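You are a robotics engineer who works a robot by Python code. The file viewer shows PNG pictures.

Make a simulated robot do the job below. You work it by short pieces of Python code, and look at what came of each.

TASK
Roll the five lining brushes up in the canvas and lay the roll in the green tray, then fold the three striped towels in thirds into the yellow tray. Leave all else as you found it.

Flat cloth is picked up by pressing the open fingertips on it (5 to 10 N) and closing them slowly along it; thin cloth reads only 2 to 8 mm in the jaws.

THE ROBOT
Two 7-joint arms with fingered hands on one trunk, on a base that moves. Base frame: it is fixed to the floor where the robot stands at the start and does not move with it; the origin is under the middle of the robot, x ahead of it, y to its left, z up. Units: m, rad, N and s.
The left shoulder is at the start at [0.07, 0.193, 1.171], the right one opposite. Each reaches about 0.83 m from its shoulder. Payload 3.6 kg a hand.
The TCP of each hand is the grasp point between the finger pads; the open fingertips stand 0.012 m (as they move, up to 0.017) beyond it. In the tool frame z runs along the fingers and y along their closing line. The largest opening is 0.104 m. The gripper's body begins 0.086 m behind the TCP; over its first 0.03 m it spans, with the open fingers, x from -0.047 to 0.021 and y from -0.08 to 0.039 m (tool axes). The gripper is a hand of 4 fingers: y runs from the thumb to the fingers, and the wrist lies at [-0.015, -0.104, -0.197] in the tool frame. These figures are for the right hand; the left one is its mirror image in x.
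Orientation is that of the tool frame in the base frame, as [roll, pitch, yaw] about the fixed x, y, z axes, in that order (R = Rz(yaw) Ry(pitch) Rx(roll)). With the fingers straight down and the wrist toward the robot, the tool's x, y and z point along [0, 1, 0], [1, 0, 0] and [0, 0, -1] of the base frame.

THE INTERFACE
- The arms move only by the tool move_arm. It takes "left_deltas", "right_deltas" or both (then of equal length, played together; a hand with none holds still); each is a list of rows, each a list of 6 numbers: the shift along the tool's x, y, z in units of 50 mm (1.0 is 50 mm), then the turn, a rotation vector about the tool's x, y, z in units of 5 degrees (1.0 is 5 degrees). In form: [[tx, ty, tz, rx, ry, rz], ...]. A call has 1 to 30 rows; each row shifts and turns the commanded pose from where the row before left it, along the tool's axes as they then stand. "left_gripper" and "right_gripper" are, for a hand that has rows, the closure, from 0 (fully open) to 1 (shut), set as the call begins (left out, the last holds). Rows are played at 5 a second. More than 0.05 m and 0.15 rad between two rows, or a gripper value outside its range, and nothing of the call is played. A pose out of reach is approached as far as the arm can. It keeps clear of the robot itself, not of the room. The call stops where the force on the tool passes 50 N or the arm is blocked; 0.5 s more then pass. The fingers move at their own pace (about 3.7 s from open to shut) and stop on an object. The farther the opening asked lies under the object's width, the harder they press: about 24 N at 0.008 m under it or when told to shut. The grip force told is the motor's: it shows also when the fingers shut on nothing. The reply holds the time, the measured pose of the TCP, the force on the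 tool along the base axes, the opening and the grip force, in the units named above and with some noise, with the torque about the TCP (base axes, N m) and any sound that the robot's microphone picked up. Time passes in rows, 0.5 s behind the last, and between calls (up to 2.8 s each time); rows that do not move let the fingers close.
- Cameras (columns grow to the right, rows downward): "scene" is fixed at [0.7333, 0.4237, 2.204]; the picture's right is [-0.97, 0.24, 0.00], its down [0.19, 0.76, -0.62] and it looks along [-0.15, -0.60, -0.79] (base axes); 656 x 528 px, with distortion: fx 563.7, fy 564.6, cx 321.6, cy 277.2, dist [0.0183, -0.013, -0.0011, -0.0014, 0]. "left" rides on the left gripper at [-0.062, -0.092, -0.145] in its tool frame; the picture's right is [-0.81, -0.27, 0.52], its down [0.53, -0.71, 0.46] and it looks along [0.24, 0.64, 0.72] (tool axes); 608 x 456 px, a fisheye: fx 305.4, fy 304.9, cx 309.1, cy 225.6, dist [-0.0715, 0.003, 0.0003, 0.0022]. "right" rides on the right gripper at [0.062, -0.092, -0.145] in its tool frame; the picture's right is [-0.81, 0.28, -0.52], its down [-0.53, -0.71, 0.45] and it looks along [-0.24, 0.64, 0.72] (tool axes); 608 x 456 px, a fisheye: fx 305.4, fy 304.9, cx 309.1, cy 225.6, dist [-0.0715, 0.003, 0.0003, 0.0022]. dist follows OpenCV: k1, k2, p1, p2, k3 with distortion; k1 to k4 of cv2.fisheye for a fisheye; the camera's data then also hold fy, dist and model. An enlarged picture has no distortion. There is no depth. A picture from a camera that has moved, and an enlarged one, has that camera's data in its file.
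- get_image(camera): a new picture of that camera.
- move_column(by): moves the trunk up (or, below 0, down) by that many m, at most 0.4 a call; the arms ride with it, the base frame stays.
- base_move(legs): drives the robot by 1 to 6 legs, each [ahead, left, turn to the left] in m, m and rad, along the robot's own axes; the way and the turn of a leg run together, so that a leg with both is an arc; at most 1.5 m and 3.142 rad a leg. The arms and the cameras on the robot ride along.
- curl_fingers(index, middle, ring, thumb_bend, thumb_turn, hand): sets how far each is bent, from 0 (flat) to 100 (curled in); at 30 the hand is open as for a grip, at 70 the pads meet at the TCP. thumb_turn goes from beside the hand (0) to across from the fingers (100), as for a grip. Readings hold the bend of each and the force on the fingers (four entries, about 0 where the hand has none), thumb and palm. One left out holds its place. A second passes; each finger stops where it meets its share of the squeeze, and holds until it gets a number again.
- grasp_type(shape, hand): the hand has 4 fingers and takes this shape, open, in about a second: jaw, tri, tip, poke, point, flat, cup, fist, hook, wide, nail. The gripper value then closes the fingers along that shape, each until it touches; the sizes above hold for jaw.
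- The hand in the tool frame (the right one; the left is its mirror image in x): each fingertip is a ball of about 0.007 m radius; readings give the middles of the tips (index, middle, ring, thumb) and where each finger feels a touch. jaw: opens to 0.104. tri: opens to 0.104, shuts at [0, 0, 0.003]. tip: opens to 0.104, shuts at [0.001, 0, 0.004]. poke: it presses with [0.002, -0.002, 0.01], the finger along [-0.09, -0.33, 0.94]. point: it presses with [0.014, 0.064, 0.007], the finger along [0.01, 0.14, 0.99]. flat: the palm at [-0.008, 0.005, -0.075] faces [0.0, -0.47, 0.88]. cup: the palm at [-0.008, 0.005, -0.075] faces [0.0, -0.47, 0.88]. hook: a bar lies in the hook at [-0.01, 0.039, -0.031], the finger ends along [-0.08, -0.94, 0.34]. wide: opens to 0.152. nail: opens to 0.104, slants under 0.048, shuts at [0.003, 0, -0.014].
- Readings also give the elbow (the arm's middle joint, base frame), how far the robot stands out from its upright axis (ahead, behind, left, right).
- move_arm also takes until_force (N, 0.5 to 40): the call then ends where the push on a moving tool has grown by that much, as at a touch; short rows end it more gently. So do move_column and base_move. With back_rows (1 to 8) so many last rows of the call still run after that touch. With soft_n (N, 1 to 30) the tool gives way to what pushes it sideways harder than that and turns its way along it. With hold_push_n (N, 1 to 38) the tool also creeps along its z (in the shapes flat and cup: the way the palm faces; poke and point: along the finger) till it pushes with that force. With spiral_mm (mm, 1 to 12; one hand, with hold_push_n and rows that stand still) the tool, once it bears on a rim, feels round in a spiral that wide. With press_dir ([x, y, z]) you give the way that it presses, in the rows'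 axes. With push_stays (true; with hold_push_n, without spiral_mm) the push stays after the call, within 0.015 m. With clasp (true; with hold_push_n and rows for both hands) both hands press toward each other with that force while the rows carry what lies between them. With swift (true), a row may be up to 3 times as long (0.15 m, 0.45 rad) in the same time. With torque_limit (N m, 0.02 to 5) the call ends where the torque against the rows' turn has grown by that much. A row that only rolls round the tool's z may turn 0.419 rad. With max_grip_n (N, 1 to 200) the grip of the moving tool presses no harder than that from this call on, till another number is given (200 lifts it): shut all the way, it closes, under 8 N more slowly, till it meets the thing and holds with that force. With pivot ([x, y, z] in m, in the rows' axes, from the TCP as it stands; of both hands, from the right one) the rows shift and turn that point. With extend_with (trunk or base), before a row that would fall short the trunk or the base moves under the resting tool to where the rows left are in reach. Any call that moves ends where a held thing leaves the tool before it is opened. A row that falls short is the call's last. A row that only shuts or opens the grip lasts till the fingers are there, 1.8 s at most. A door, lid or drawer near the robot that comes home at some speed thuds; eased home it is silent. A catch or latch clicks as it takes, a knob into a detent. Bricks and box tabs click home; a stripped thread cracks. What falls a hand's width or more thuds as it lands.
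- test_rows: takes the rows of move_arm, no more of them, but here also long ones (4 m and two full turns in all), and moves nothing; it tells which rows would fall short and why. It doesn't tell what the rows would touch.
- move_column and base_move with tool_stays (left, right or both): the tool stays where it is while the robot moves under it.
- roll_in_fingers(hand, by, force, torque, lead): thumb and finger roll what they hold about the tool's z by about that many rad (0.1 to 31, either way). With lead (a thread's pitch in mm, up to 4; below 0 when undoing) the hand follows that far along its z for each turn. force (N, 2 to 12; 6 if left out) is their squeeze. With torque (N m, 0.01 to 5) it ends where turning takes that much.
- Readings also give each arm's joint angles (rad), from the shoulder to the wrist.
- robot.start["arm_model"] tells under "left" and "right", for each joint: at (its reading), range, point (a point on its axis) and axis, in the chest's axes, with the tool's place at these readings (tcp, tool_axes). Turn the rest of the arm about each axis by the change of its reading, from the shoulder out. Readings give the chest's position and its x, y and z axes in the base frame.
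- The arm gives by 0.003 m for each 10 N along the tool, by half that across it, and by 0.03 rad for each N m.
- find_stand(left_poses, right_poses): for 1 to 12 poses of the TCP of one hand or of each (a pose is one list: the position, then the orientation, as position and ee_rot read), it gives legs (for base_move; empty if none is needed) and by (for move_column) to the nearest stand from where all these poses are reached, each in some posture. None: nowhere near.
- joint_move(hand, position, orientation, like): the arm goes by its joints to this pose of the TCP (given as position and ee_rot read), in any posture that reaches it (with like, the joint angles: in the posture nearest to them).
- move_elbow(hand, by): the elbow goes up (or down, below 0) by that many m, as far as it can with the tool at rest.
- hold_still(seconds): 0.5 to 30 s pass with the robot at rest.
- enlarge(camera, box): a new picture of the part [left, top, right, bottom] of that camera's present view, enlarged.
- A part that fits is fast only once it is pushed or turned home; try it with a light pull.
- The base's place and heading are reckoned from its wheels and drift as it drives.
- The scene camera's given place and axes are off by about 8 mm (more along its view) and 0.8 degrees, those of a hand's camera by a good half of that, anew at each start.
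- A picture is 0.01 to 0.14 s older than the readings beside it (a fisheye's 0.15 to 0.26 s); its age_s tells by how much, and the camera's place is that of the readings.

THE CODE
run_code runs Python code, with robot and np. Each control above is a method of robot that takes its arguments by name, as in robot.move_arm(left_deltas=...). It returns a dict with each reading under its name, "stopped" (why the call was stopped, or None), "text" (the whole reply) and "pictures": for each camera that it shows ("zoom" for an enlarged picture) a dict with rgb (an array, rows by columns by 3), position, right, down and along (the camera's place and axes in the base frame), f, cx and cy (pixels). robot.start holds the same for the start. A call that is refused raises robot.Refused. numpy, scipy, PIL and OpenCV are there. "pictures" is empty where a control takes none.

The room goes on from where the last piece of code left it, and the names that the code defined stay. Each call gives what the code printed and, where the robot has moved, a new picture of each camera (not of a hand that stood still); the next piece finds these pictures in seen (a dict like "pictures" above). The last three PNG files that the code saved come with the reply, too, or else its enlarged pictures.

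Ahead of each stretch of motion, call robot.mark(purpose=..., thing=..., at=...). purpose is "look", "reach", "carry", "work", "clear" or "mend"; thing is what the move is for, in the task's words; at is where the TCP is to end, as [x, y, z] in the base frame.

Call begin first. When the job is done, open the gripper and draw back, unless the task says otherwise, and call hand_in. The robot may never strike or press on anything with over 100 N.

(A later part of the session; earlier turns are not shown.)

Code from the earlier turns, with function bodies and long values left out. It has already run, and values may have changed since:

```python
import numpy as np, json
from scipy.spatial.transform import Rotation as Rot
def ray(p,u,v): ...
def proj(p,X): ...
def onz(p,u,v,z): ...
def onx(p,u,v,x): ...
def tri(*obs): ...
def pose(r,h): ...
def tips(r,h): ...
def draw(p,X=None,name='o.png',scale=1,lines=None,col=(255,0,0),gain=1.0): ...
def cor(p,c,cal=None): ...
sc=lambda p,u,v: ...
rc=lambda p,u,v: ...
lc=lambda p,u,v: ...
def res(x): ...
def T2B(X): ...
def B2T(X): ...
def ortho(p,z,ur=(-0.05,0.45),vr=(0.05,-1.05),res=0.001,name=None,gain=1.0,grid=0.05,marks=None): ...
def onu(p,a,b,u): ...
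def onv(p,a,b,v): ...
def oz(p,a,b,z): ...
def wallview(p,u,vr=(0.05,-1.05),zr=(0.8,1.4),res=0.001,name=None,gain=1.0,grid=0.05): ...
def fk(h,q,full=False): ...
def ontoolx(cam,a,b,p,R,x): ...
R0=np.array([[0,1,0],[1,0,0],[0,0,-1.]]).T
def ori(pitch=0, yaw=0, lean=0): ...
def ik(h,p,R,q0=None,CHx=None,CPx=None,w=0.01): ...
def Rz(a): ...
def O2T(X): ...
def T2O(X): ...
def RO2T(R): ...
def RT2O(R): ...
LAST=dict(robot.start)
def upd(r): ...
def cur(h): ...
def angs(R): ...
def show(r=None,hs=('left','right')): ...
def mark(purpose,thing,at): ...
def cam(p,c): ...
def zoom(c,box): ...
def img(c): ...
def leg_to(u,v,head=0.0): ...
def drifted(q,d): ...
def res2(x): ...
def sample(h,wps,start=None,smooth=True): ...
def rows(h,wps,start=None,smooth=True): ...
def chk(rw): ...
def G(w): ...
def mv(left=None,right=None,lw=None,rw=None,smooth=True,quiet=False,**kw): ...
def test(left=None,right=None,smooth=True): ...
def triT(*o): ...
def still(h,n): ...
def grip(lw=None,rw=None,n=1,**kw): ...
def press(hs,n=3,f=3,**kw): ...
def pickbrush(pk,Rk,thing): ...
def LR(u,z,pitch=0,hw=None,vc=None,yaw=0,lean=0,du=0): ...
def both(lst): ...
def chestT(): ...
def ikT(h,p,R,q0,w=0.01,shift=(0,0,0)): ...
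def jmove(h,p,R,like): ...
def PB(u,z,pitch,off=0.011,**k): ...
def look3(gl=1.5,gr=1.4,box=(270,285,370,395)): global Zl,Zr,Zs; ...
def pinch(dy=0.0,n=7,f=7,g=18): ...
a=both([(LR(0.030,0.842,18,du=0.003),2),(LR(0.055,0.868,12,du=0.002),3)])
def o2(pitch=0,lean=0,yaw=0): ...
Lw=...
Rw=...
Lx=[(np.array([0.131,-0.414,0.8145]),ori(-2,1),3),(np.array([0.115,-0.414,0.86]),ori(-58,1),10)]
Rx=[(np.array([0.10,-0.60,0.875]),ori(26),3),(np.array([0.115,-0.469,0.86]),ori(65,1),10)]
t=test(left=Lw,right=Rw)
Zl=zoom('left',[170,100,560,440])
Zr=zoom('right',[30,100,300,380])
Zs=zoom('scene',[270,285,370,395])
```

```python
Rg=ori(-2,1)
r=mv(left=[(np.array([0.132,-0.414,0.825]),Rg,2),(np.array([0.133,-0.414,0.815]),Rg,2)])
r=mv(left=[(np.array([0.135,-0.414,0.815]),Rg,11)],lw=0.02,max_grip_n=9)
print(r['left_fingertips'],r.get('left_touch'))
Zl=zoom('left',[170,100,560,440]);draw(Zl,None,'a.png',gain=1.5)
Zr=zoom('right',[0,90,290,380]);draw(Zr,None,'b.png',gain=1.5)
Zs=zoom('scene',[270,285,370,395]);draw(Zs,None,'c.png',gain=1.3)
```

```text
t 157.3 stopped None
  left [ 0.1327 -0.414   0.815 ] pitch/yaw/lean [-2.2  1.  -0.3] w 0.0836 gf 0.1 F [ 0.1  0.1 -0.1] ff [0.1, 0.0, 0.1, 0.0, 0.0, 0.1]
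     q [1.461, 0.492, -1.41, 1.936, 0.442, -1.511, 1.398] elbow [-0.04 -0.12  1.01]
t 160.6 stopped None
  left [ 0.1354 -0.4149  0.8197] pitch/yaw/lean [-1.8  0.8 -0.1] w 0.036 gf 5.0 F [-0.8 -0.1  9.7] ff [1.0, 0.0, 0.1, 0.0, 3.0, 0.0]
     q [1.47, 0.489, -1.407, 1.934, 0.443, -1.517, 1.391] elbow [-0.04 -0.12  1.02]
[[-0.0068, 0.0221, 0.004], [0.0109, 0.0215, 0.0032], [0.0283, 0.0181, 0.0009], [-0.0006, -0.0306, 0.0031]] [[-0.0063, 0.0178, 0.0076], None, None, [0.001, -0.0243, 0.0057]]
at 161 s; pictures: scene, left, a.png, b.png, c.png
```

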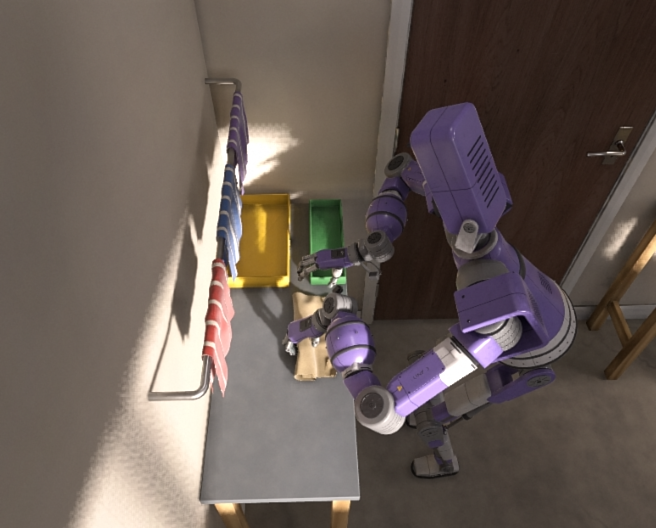

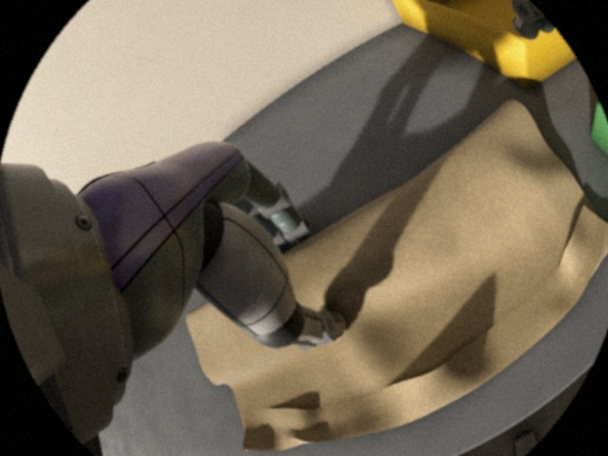

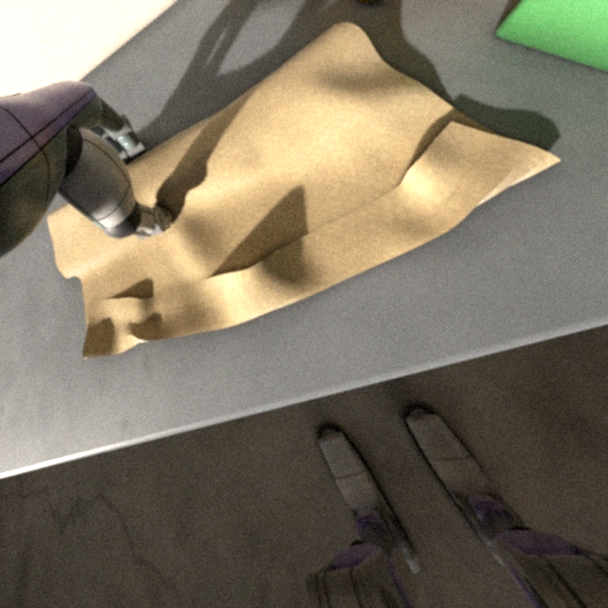

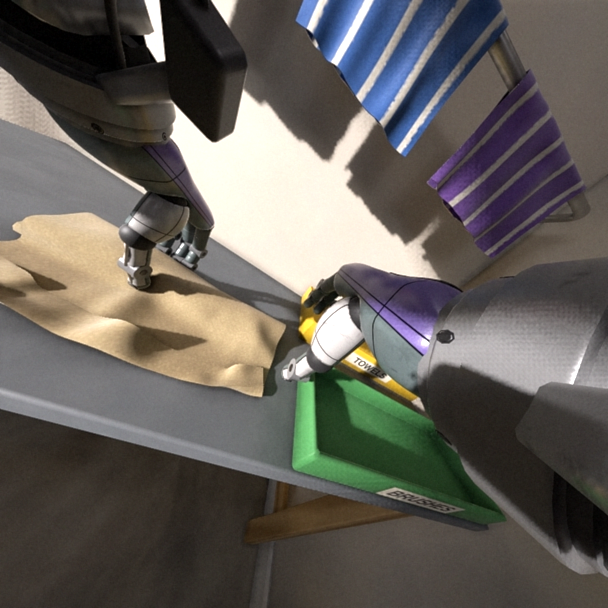

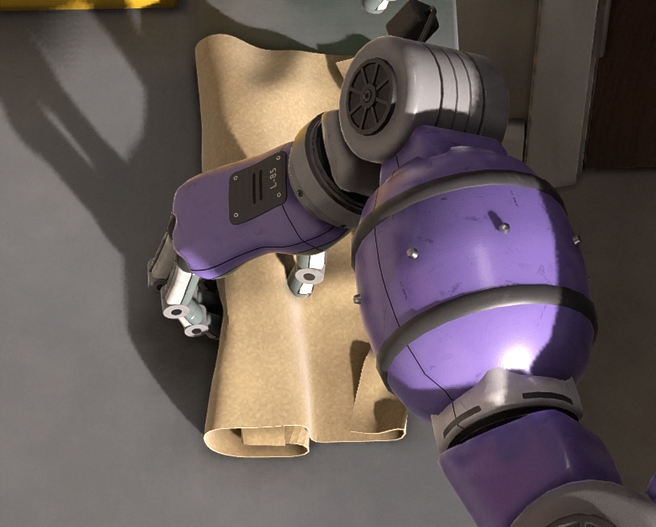

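```python
r=grip(lw=0.056)
r=press(['left'],4,5);print(r['left_fingertips'],r.get('left_touch'))
r=grip(lw=0.0,n=8,max_grip_n=8,hold_push_n=6)
print(r['left_fingertips'],r.get('left_touch'));print(O2T(tips(LAST,'left')))
Zl=zoom('left',[170,100,560,440]);draw(Zl,None,'a.png',gain=1.5)
Zr=zoom('right',[0,90,200,300]);draw(Zr,None,'b.png',gain=1.5)
Zs=zoom('scene',[270,285,370,395]);draw(Zs,None,'c.png',gain=1.3)
```

```text
t 163.3 stopped None
  left [ 0.1352 -0.4155  0.8229] pitch/yaw/lean [-1.8  0.8 -0.1] w 0.0552 gf 0.1 F [ 0.2  0.1 -0.2] ff [0.0, 0.0, 0.1, 0.0, 0.0, 0.0]
     q [1.473, 0.487, -1.401, 1.941, 0.447, -1.527, 1.389] elbow [-0.04 -0.12  1.02]
t 164.5 stopped None
  left [ 0.1355 -0.4152  0.8141] pitch/yaw/lean [-1.8  0.9 -0.1] w 0.0556 gf 0.1 F [ 0.2  0.4 -0.1] ff [0.1, 0.0, 0.0, 0.0, 0.1, 0.0]
     q [1.457, 0.485, -1.408, 1.925, 0.431, -1.51, 1.391] elbow [-0.04 -0.12  1.01]
[[-0.0057, 0.0347, 0.0036], [0.0107, 0.0342, 0.004], [0.027, 0.0356, 0.0002], [-0.0006, -0.0358, 0.0025]] None
t 169.0 stopped None
  left [ 0.1361 -0.416   0.8131] pitch/yaw/lean [-1.8  0.9 -0.2] w 0.0348 gf 8.1 F [1.3 0.3 5.7] ff [2.1, 1.1, 0.5, 0.0, 3.9, 0.1]
     q [1.454, 0.483, -1.405, 1.918, 0.429, -1.504, 1.388] elbow [-0.04 -0.12  1.01]
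[[-0.0065, 0.0086, 0.0053], [0.011, 0.0058, 0.0046], [0.0292, 0.0035, 0.0018], [-0.0022, -0.0481, 0.0038]] [[-0.009, 0.0087, 0.0098], [0.0098, 0.0001, 0.0047], [0.0276, -0.0017, 0.0025], [-0.0016, -0.0423, 0.0027]]
[[ 0.1446 -0.4224  0.8076]
 [ 0.1416 -0.4049  0.8083]
 [ 0.1391 -0.3867  0.8111]
 [ 0.0879 -0.4189  0.8108]]
at 170 s; pictures: scene, left, a.png, b.png, c.png
```

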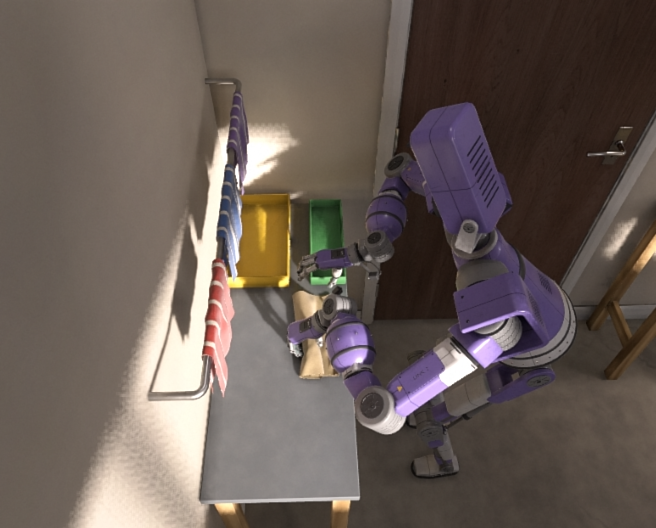

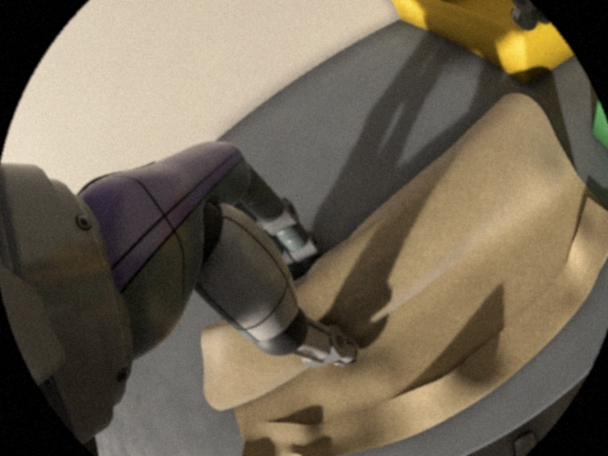

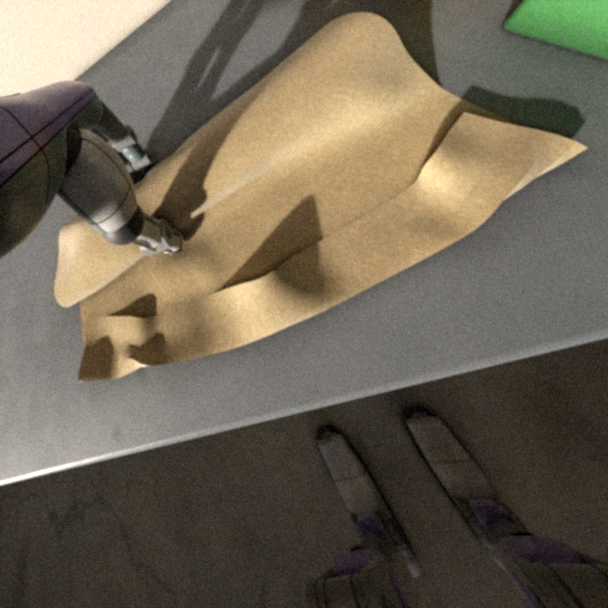

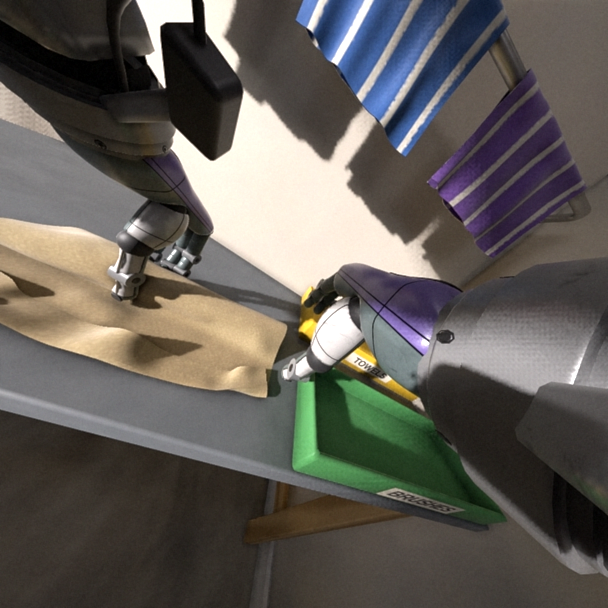

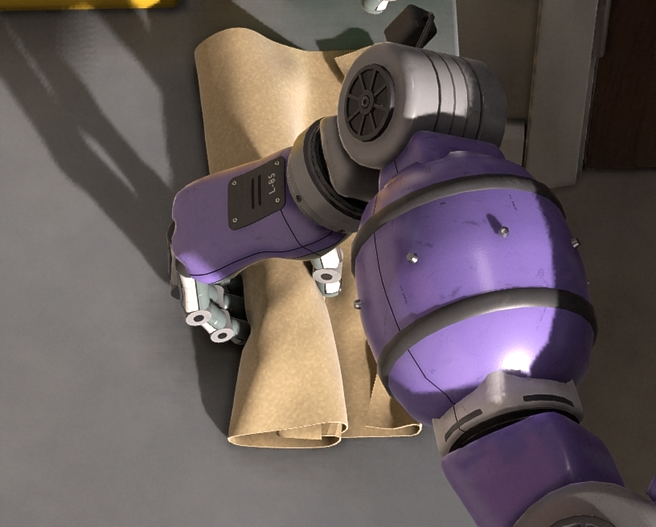

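```python
def Ry(d): return Rot.from_euler('y',-d,degrees=True).as_matrix()
pL,RL=cur('left');C0=np.array([0.1155,-0.417,0.815]);F0=Rz(np.radians(7.5))
relp=F0.T@(pL-C0);relR=F0.T@RL
def Lroll(C,turn,yaw=0):
    F=Rz(np.radians(yaw))@Ry(turn);return np.array(C)+F@relp,F@relR
Lw=[(*Lroll([0.117,-0.417,0.824],-8,6.5),2),(*Lroll([0.118,-0.417,0.843],-30,3),4)]
Lx=[(*Lroll([0.115,-0.417,0.862],-56,0),5)]
t=test(left=Lw+Lx)
mark('work','roll',Lx[0][0])
r=mv(left=Lw)
print(r['left_fingertips'],r.get('left_touch'))
Zl=zoom('left',[170,100,580,440]);draw(Zl,None,'a.png',gain=1.5)
Zr=zoom('right',[0,120,290,400]);draw(Zr,None,'b.png',gain=1.5)
Zs=zoom('scene',[270,285,370,395]);draw(Zs,None,'c.png',gain=1.3)
```

```text
L (11, 0.0036, 0.097)
every row is in reach
left fingertips at the last pose, as now bent (base frame): [[0.583, -0.403, 0.838], [0.587, -0.386, 0.84], [0.594, -0.371, 0.839], [0.566, -0.387, 0.873]]
t 174.2 stopped None
  left [ 0.1343 -0.4173  0.8281] pitch/yaw/lean [-31.9  -2.4  -3.3] w 0.0084 gf 8.1 F [ 1.7  1.  -0.8] ff [3.3, 0.4, 0.0, 0.1, 1.3, 0.0]
     q [1.546, 0.372, -1.23, 1.518, 1.047, -1.574, 0.993] elbow [-0.02 -0.16  1.03]
[[-0.0061, -0.0006, 0.0029], [0.0119, -0.0018, 0.0038], [0.0268, -0.0021, 0.0002], [0.0, -0.0308, 0.003]] [[-0.007, 0.0012, -0.0167], [0.0096, -0.0059, -0.0008], None, [0.0, -0.0291, -0.0156]]
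at 175 s; pictures: scene, left, a.png, b.png, c.png
```

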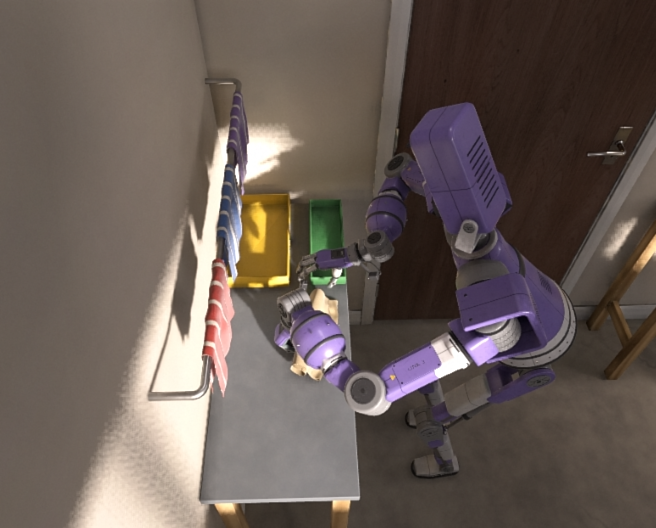

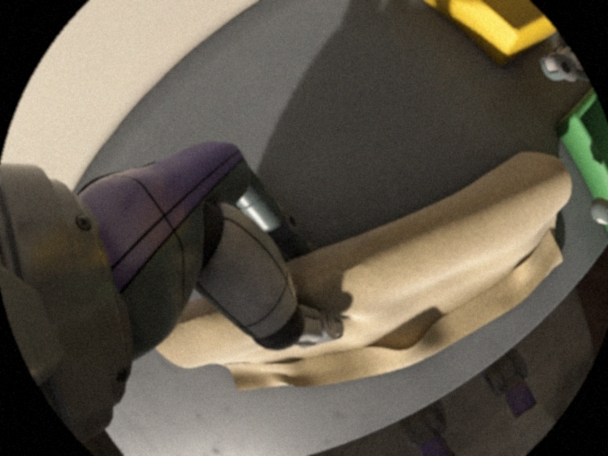

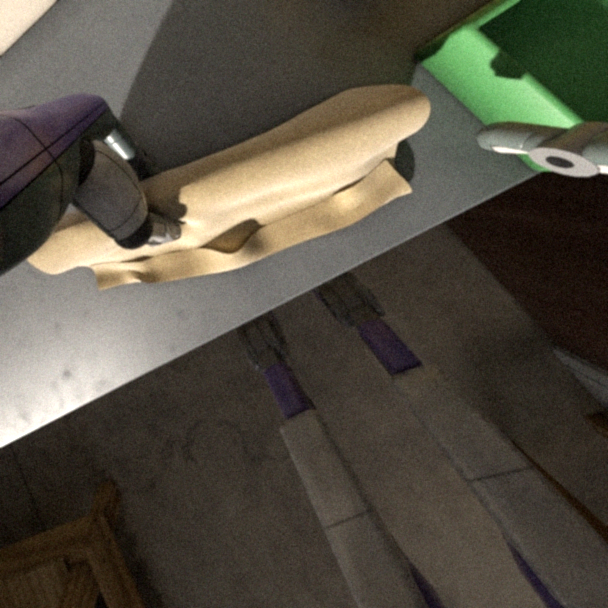

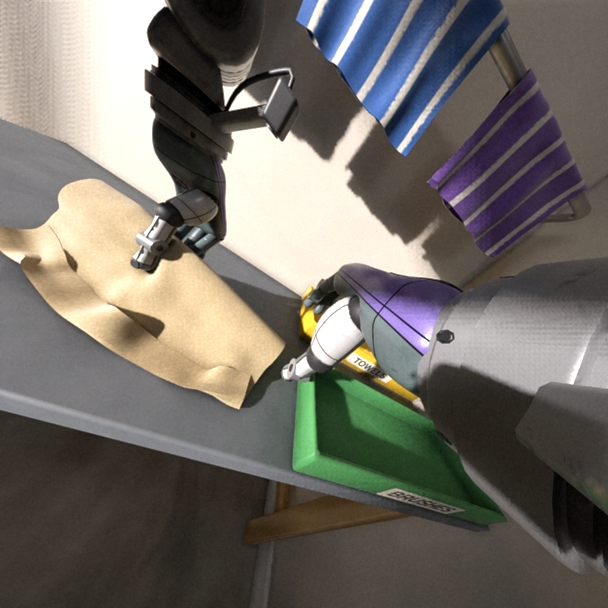

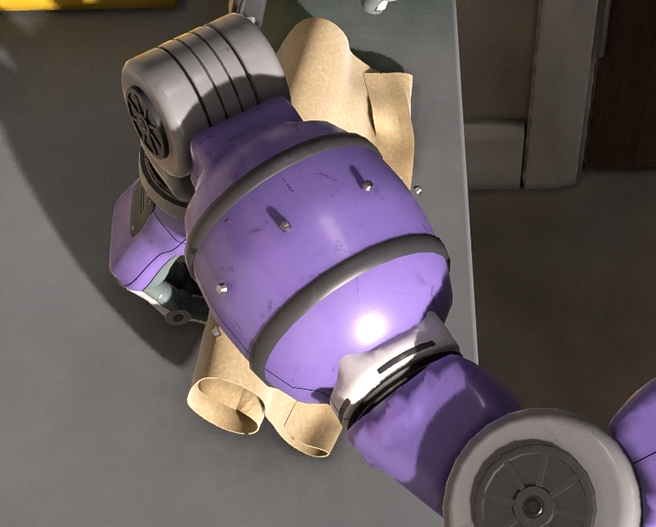

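```python
Za=zoom('scene',[285,345,335,390]);draw(Za,None,'a.png',gain=1.5)
Zb=zoom('right',[20,110,290,420]);draw(Zb,T2B(O2T(tips(LAST,'left'))),'b.png',gain=1.5)
Zc=zoom('left',[380,110,608,330]);draw(Zc,None,'c.png',gain=1.4)
print(O2T(tips(LAST,'left')))
print('tail R corner',triT((Zl,412,193),(Zr,241,407),(Zs,412,73)))
print('roll R end front',triT((Zr,285,348),(Zs,300,22)),'roll R top',triT((Zl,425,95),(Zs,335,22)))
```

```text
[[ 0.132  -0.4234  0.8263]
 [ 0.1313 -0.4054  0.8251]
 [ 0.1336 -0.3904  0.8275]
 [ 0.1067 -0.4153  0.8418]]
tail R corner (array([ 0.0327, -0.5752,  0.8054]), [0.0004, 0.0012, 0.0011])
roll R end front (array([ 0.1026, -0.5967,  0.8323]), [0.0007, 0.0007]) roll R top (array([ 0.0812, -0.6359,  0.7848]), [0.0046, 0.0046])
at 175 s; pictures: a.png, b.png, c.png
```

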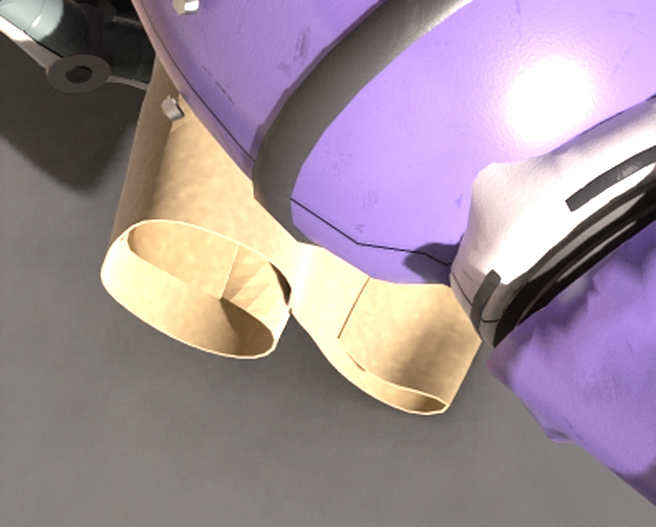

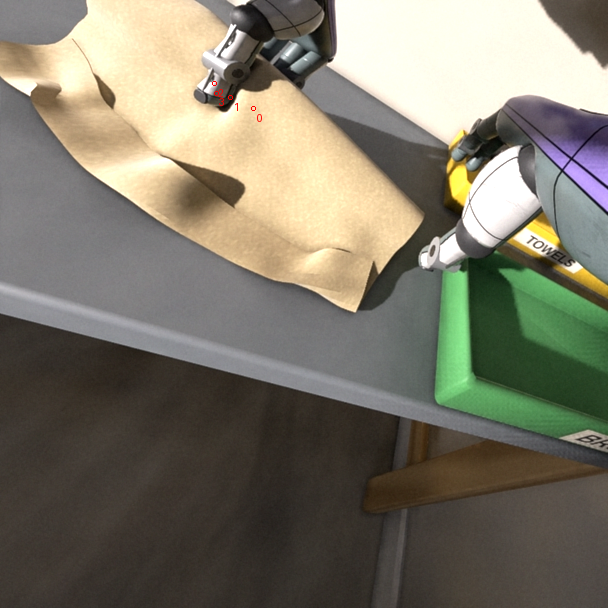

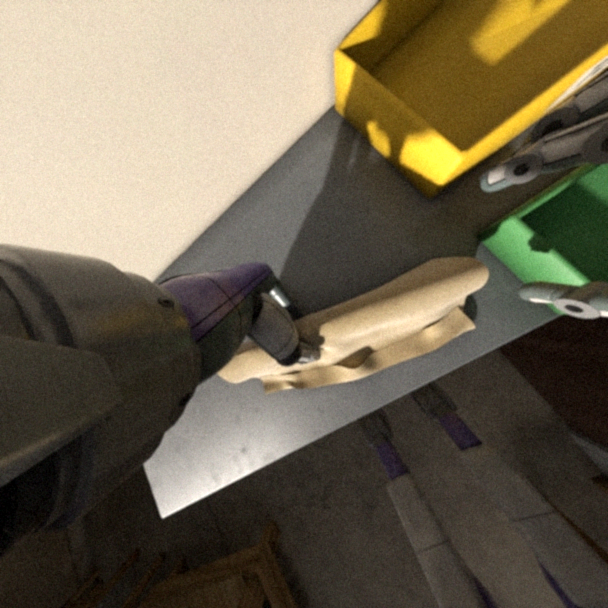

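```python
def cyl(a,b,r=0.024):
    a=np.array(a,float);b=np.array(b,float);d=(b-a)/np.linalg.norm(b-a)
    e1=np.cross(d,[0,0,1]);e1/=np.linalg.norm(e1);e2=np.cross(d,e1)
    th=np.linspace(0,2*np.pi,25)[:,None];ring=r*(np.cos(th)*e1+np.sin(th)*e2)
    return [T2B(a+(b-a)*t_+ring) for t_ in (0,0.25,0.5,0.75,1)]+[T2B(a+(b-a)*np.linspace(0,1,8)[:,None])]
print(triT((Za,196,288),(Zl,62,245),(Zr,80,215)))
print(triT((Zs,312,45),(Zl,398,112),(Zr,268,350)))
A_=[0.150,-0.318,0.842];B_=[0.085,-0.592,0.824]
draw(Zs,None,'a.png',gain=1.3,lines=cyl(A_,B_));draw(Zl,None,'b.png',gain=1.3,lines=cyl(A_,B_));draw(Zr,None,'c.png',gain=1.3,lines=cyl(A_,B_))
```

```text
(array([ 0.1428, -0.3208,  0.8334]), [0.0068, 0.0029, 0.007])
(array([ 0.0928, -0.5807,  0.8299]), [0.0026, 0.0054, 0.0048])
at 175 s; pictures: a.png, b.png, c.png
```

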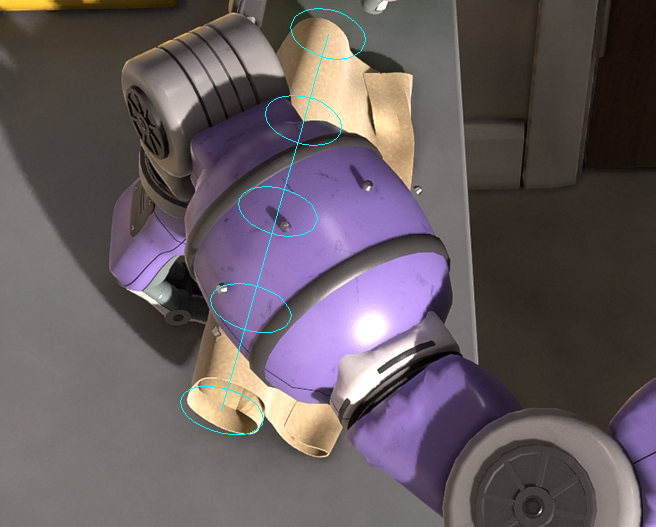

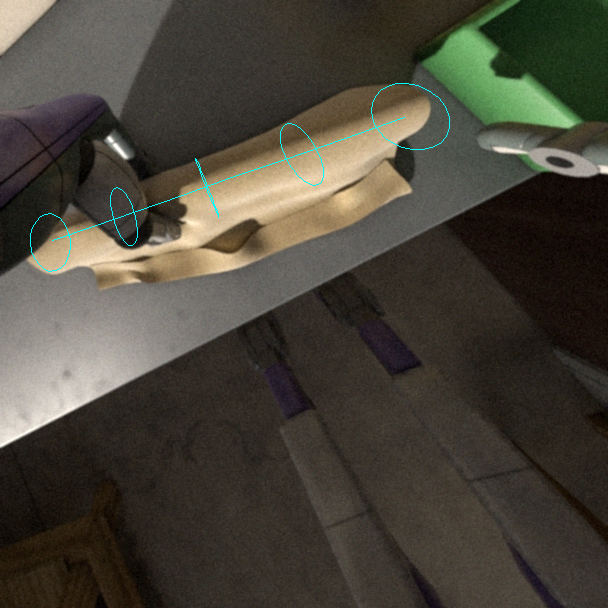

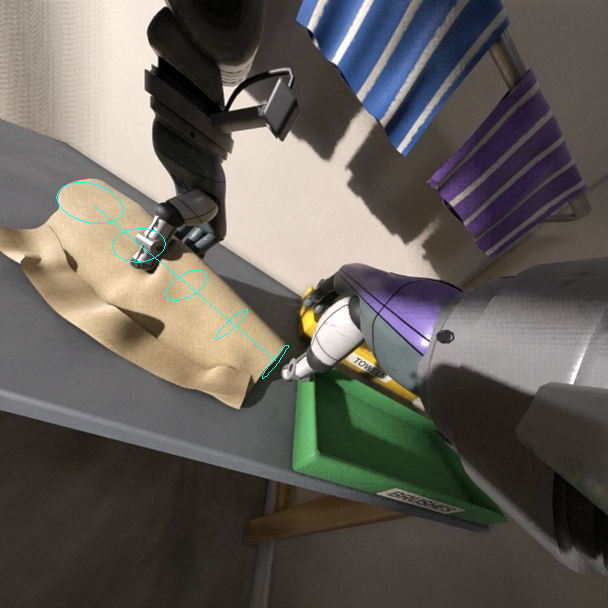

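```python
def frame(a,b):
    y=np.array(a,float)-b;y/=np.linalg.norm(y);x=np.cross(y,[0,0,1]);x/=np.linalg.norm(x);return np.stack([x,y,np.cross(x,y)],1)
A_=np.array([0.148,-0.318,0.842]);B_=np.array([0.093,-0.587,0.826])
pL,RL=cur('left');F0=frame(A_,B_);C0=A_+(B_-A_)*(0.099/0.269);print(C0)
relp=F0.T@(pL-C0);relR=F0.T@RL
Lw=[(*Lroll([0.124,-0.414,0.852],-8,-6),3),(*Lroll([0.118,-0.411,0.868],-24,0),4),(*Lroll([0.118,-0.411,0.868],-24,0),2)]
print(angs(Lw[-1][1]))
Rw=[(np.array([0.065,-0.595,0.903]),ori(38),3),(np.array([0.045,-0.51,0.912]),ori(55),4),(np.array([0.045,-0.475,0.908]),ori(62),2)]
t=test(left=Lw,right=Rw)
if 'every row' in t['text']:
    r=mv(left=Lw,right=Rw,rw=0.085)
print(r['left_fingertips'],r.get('left_touch'))
Zl=zoom('left',[140,100,560,440]);Zr=zoom('right',[70,100,420,420]);Zs=zoom('scene',[270,280,375,395])
A_=[0.118,-0.311,0.868];B_=[0.118,-0.585,0.868]
draw(Zs,None,'a.png',gain=1.3,lines=cyl(A_,B_));draw(Zl,None,'b.png',gain=1.3,lines=cyl(A_,B_));draw(Zr,None,'c.png',gain=1.3,lines=cyl(A_,B_))
```

```text
[ 0.1278 -0.417   0.8361]
[-56.1741  11.0977  -2.3198]
L (9, 0.0058, 0.075)
R (9, 0.0275, 0.074)
right hand would fall short: row 2, 3 (row 2: joint 4 at its end (1 is at the shoulder); short by 0.012 m and 0.052 rad; another posture of the arm reaches the last pose; with extend_with the robot looks for a place from which the rows are in reach)
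left fingertips at the last pose, as now bent (base frame): [[0.583, -0.395, 0.856], [0.581, -0.378, 0.857], [0.586, -0.362, 0.857], [0.566, -0.388, 0.882]]
right fingertips at the last pose, as now bent (base frame): [[0.525, -0.435, 0.948], [0.521, -0.451, 0.947], [0.515, -0.467, 0.95], [0.48, -0.431, 0.864]]
[[-0.0061, -0.0006, 0.0029], [0.0119, -0.0018, 0.0038], [0.0268, -0.0021, 0.0002], [0.0, -0.0308, 0.003]] [[-0.007, 0.0012, -0.0167], [0.0096, -0.0059, -0.0008], None, [0.0, -0.0291, -0.0156]]
at 175 s; pictures: scene, a.png, b.png, c.png
```

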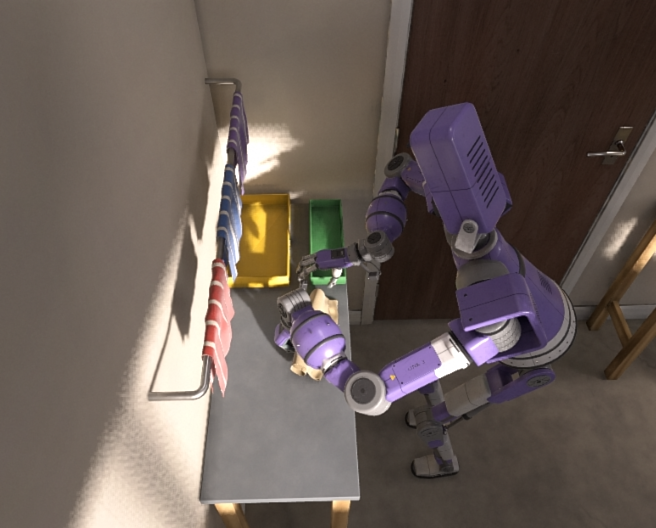

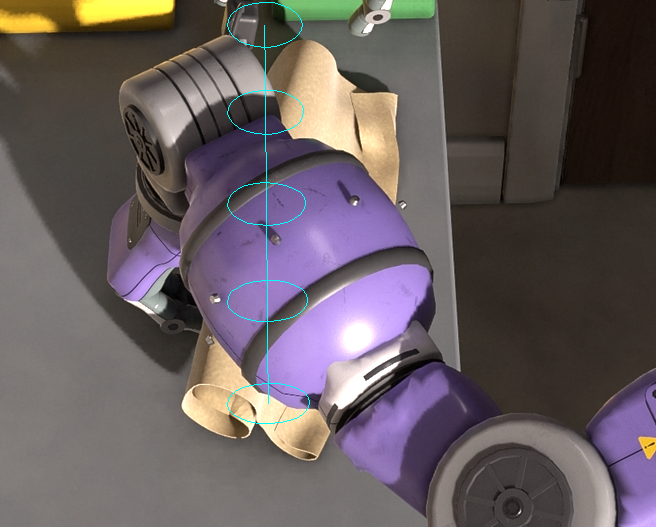

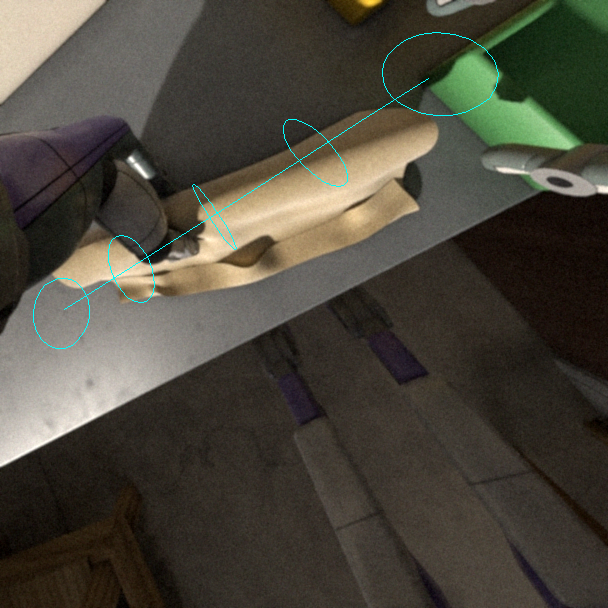

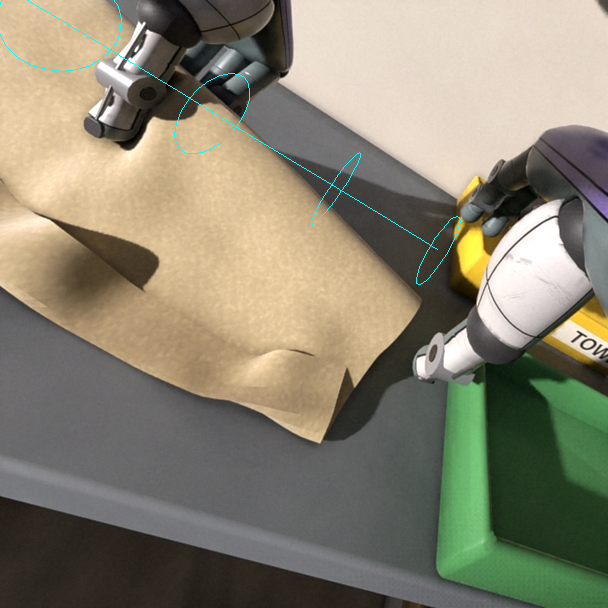

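```python
Lw=[(*Lroll([0.126,-0.415,0.845],-4,-8),3),(*Lroll([0.118,-0.411,0.868],-24,0),5),(*Lroll([0.118,-0.411,0.868],-24,0),1)]
Rw=[(np.array([0.078,-0.578,0.885]),ori(48),3),(np.array([0.052,-0.49,0.898]),ori(62),5),(np.array([0.052,-0.478,0.898]),ori(63),1)]
t=test(left=Lw,right=Rw)
if 'every row' in t['text']:
    r=mv(left=Lw,right=Rw,rw=0.085)
print(r['left_fingertips'],r.get('left_touch'))
Zl=zoom('left',[140,100,560,440]);Zr=zoom('right',[70,100,420,420]);Zs=zoom('scene',[270,280,375,395])
A_=[0.118,-0.311,0.868];B_=[0.118,-0.585,0.868]
draw(Zs,None,'a.png',gain=1.3,lines=cyl(A_,B_));draw(Zl,None,'b.png',gain=1.3,lines=cyl(A_,B_));draw(Zr,None,'c.png',gain=1.3,lines=cyl(A_,B_))
```

```text
L (9, 0.0065, 0.075)
R (9, 0.0215, 0.129)
every row is in reach
left fingertips at the last pose, as now bent (base frame): [[0.583, -0.395, 0.856], [0.581, -0.378, 0.857], [0.586, -0.362, 0.857], [0.566, -0.387, 0.882]]
right fingertips at the last pose, as now bent (base frame): [[0.531, -0.439, 0.938], [0.527, -0.456, 0.937], [0.52, -0.472, 0.94], [0.486, -0.436, 0.854]]
t 176.8 stopped None
  left [ 0.1196 -0.4111  0.8581] pitch/yaw/lean [-56.   11.   -2.4] w 0.0088 gf 7.9 F [ 2.7  1.5 -1. ] ff [4.0, 0.9, 0.0, 0.0, 1.3, 0.0]
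     q [1.595, 0.278, -1.147, 1.178, 1.356, -1.794, 1.011] elbow [-0.   -0.18  1.05]
  right [ 0.0512 -0.477   0.8977] pitch/yaw/lean [63.  -0.4  0.1] w 0.0868 gf 0.1 F [-0.3 -0.6 -0.3] ff [0.1, 0.0, 0.0, 0.0, 0.0, 0.0]
     q [0.796, 0.588, -1.497, 2.176, -1.393, -1.527, 1.541] elbow [-0.2  -0.78  0.91]
[[-0.0061, -0.0006, 0.0029], [0.0119, -0.0018, 0.0038], [0.0268, -0.0021, 0.0002], [0.0011, -0.0296, 0.0025]] [[-0.0066, 0.0011, -0.0165], [0.0101, -0.0059, -0.0012], None, [-0.0013, -0.0283, -0.0143]]
at 177 s; pictures: scene, right, left, a.png, b.png, c.png
```

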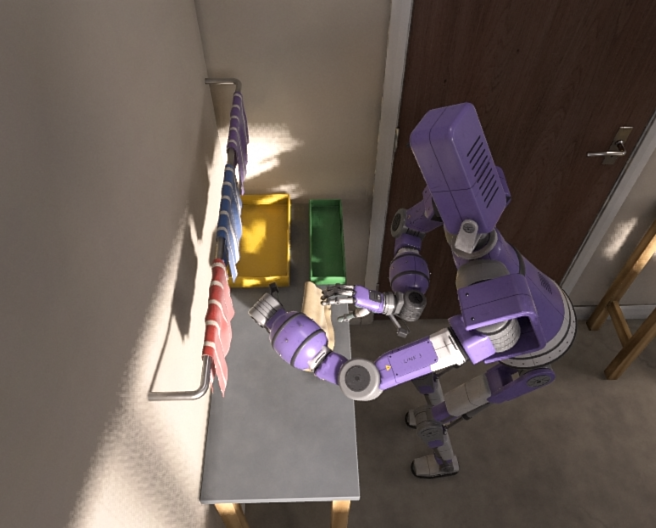

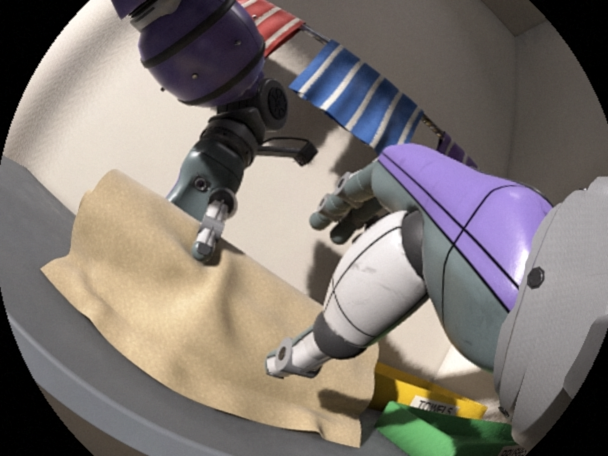

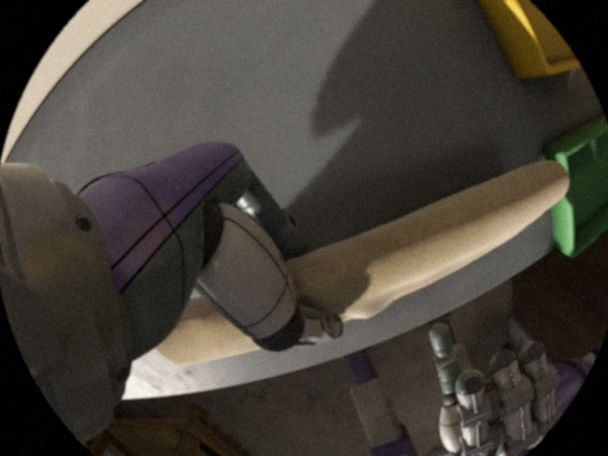

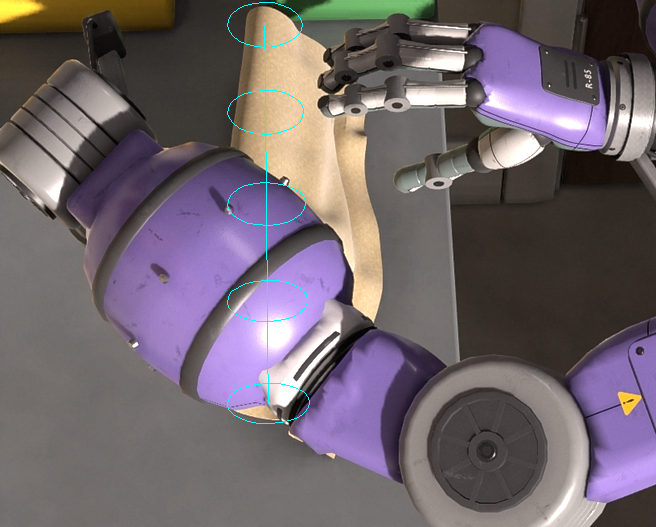

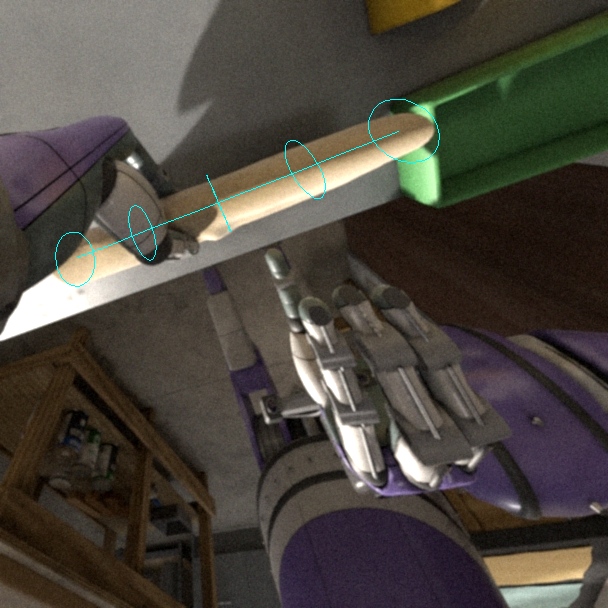

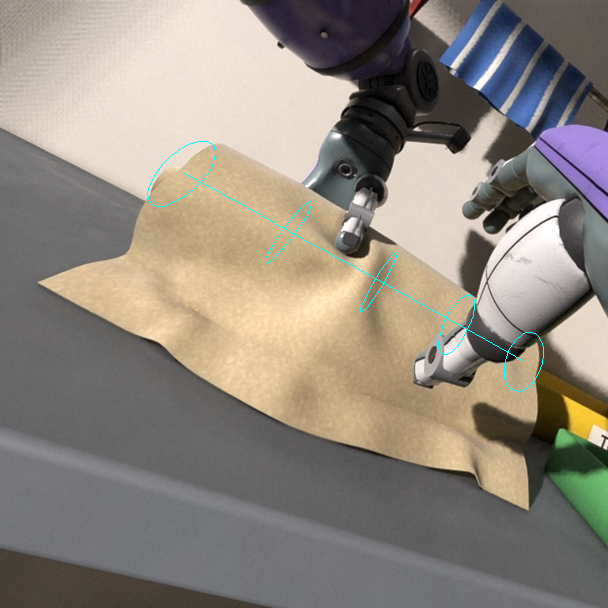

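```python
print(oz(Zr,40,283,0.802),oz(Zr,528,509,0.802),oz(Zr,330,440,0.802))
Lw=[(*Lroll([0.118,-0.411,0.879],-24,0),3),(*Lroll([0.118,-0.411,0.879],-24,0),4)]
Rw=[(np.array([0.085,-0.473,0.889]),ori(66),3),(np.array([0.128,-0.472,0.871]),ori(68),4)]
t=test(left=Lw,right=Rw)
if 'every row' in t['text']:
    mark('reach','roll',Rw[-1][0])
    r=mv(left=Lw,right=Rw,rw=0.072)
Zl=zoom('left',[140,100,560,440]);Zr=zoom('right',[70,100,420,420]);Zs=zoom('scene',[270,280,375,395])
draw(Zs,None,'a.png',gain=1.3);draw(Zl,None,'b.png',gain=1.3);draw(Zr,None,'c.png',gain=1.3)
```

```text
[ 0.0741 -0.3164  0.802 ] [ 0.0516 -0.5809  0.802 ] [ 0.044  -0.4565  0.802 ]
L (7, 0.0052, 0.001)
R (7, 0.0118, 0.018)
every row is in reach
left fingertips at the last pose, as now bent (base frame): [[0.584, -0.394, 0.867], [0.583, -0.377, 0.867], [0.587, -0.361, 0.868], [0.568, -0.387, 0.892]]
right fingertips at the last pose, as now bent (base frame): [[0.604, -0.45, 0.916], [0.6, -0.467, 0.915], [0.594, -0.482, 0.918], [0.565, -0.448, 0.824]]
t 182.0 stopped None
  left [ 0.121  -0.4096  0.868 ] pitch/yaw/lean [-55.9  11.   -2.4] w 0.0088 gf 8.3 F [ 2.9  1.3 -1. ] ff [3.9, 0.9, 0.0, 0.1, 1.4, 0.0]
     q [1.609, 0.281, -1.136, 1.189, 1.363, -1.813, 1.018] elbow [-0.   -0.18  1.05]
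  right [ 0.1291 -0.4726  0.871 ] pitch/yaw/lean [67.7  0.3 -0.3] w 0.0736 gf 0.1 F [-0.6  0.3 -0.2] ff [0.0, 0.0, 0.0, 0.0, 0.1, 0.1]
     q [0.904, 0.529, -1.435, 1.883, -1.368, -1.41, 1.756] elbow [-0.16 -0.76  0.91]
at 182 s; pictures: scene, right, left, a.png, b.png, c.png
```

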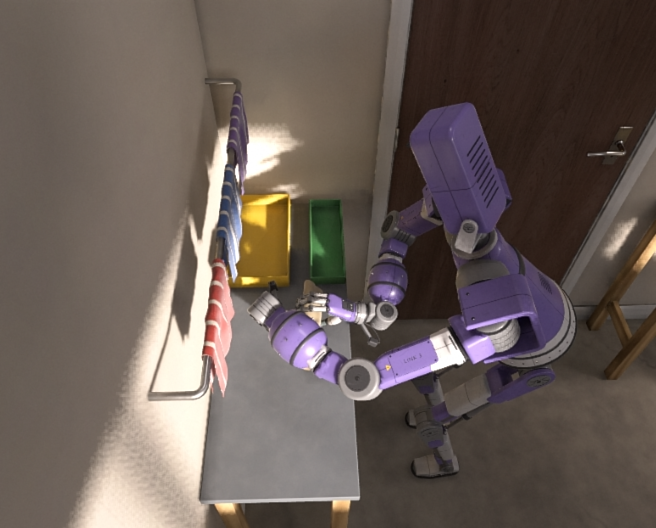

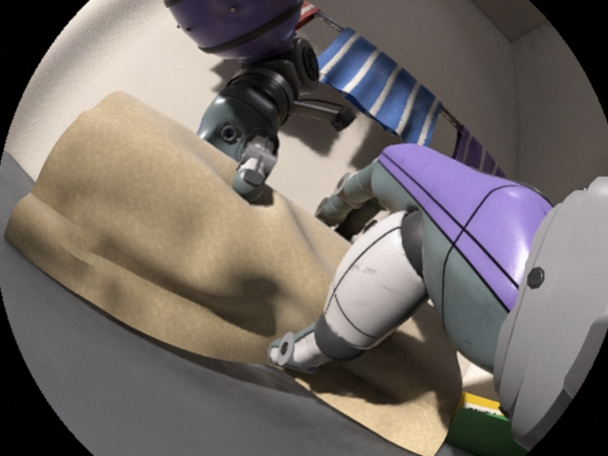

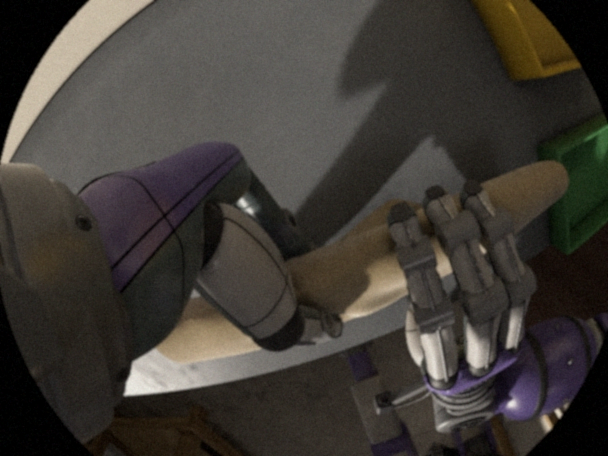

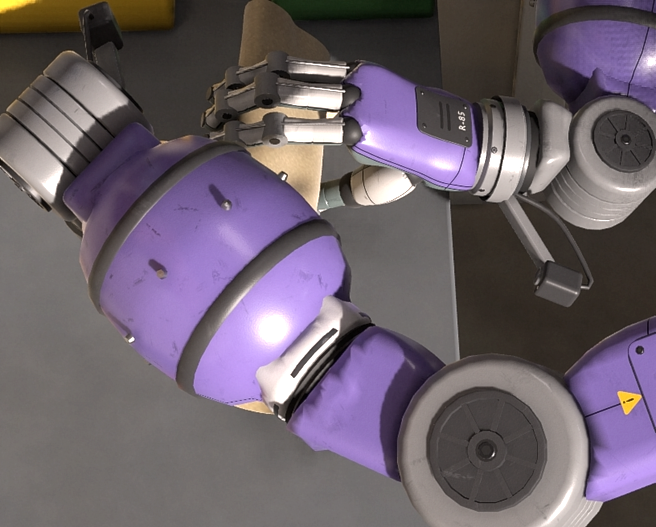

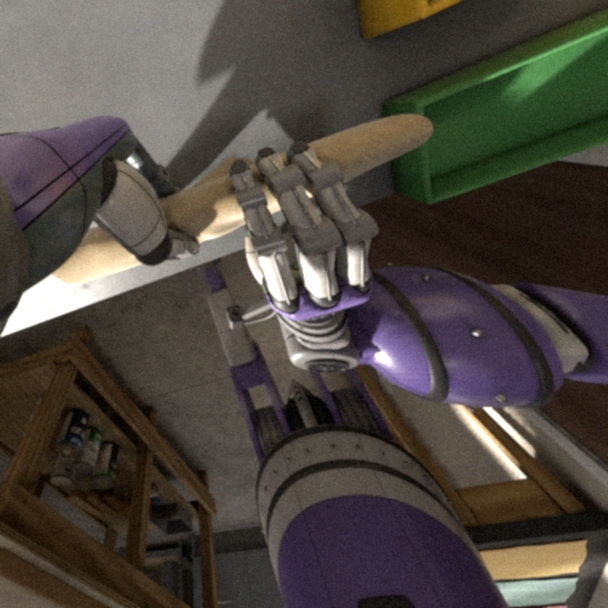

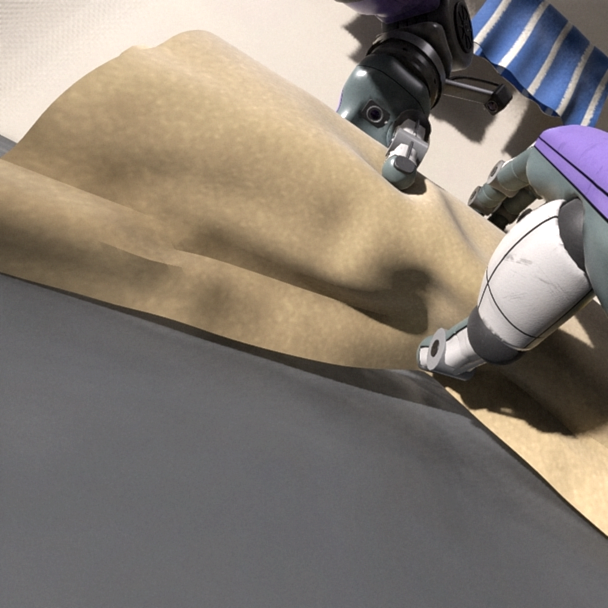

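```python
r=upd(robot.move_arm(right_deltas=[[0.0]*6]*11,right_gripper=G(0.010),max_grip_n=9));show(r)
print(r['right_fingertips'],r.get('right_touch'));print(r['left_fingertips'],r.get('left_touch'))
Zl=zoom('left',[140,100,560,440]);Zr=zoom('right',[70,100,420,420]);Zs=zoom('scene',[270,280,375,395])
draw(Zs,None,'a.png',gain=1.3);draw(Zl,None,'b.png',gain=1.3);draw(Zr,None,'c.png',gain=1.3)
```

```text
t 188.8 stopped None
  left [ 0.1202 -0.4093  0.8679] pitch/yaw/lean [-56.1  11.   -2.6] w 0.008 gf 7.8 F [ 0.5  3.1 -0.5] ff [4.5, 0.1, 0.1, 0.0, 2.2, 0.0]
     q [1.606, 0.283, -1.134, 1.189, 1.367, -1.813, 1.014] elbow [-0.   -0.18  1.05]
  right [ 0.1297 -0.4734  0.8713] pitch/yaw/lean [67.8 -0.  -0.1] w 0.0144 gf 9.0 F [ 2.  -1.8 -0.2] ff [2.7, 0.2, 0.1, 0.0, 0.0, 0.0]
     q [0.904, 0.527, -1.433, 1.881, -1.368, -1.414, 1.759] elbow [-0.16 -0.76  0.91]
[[0.0064, 0.0152, 0.0042], [-0.0108, 0.0085, 0.0031], [-0.028, 0.0061, 0.0004], [0.0024, -0.0122, 0.0006]] [[0.0081, 0.0164, -0.0044], None, None, None]
[[-0.005, -0.0004, 0.0025], [0.011, -0.0008, 0.004], [0.0278, 0.0001, -0.0001], [0.0022, -0.0305, 0.0027]] [[-0.0069, 0.0, -0.0157], None, None, [0.0, -0.0268, -0.0077]]
at 189 s; pictures: scene, right, a.png, b.png, c.png
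```

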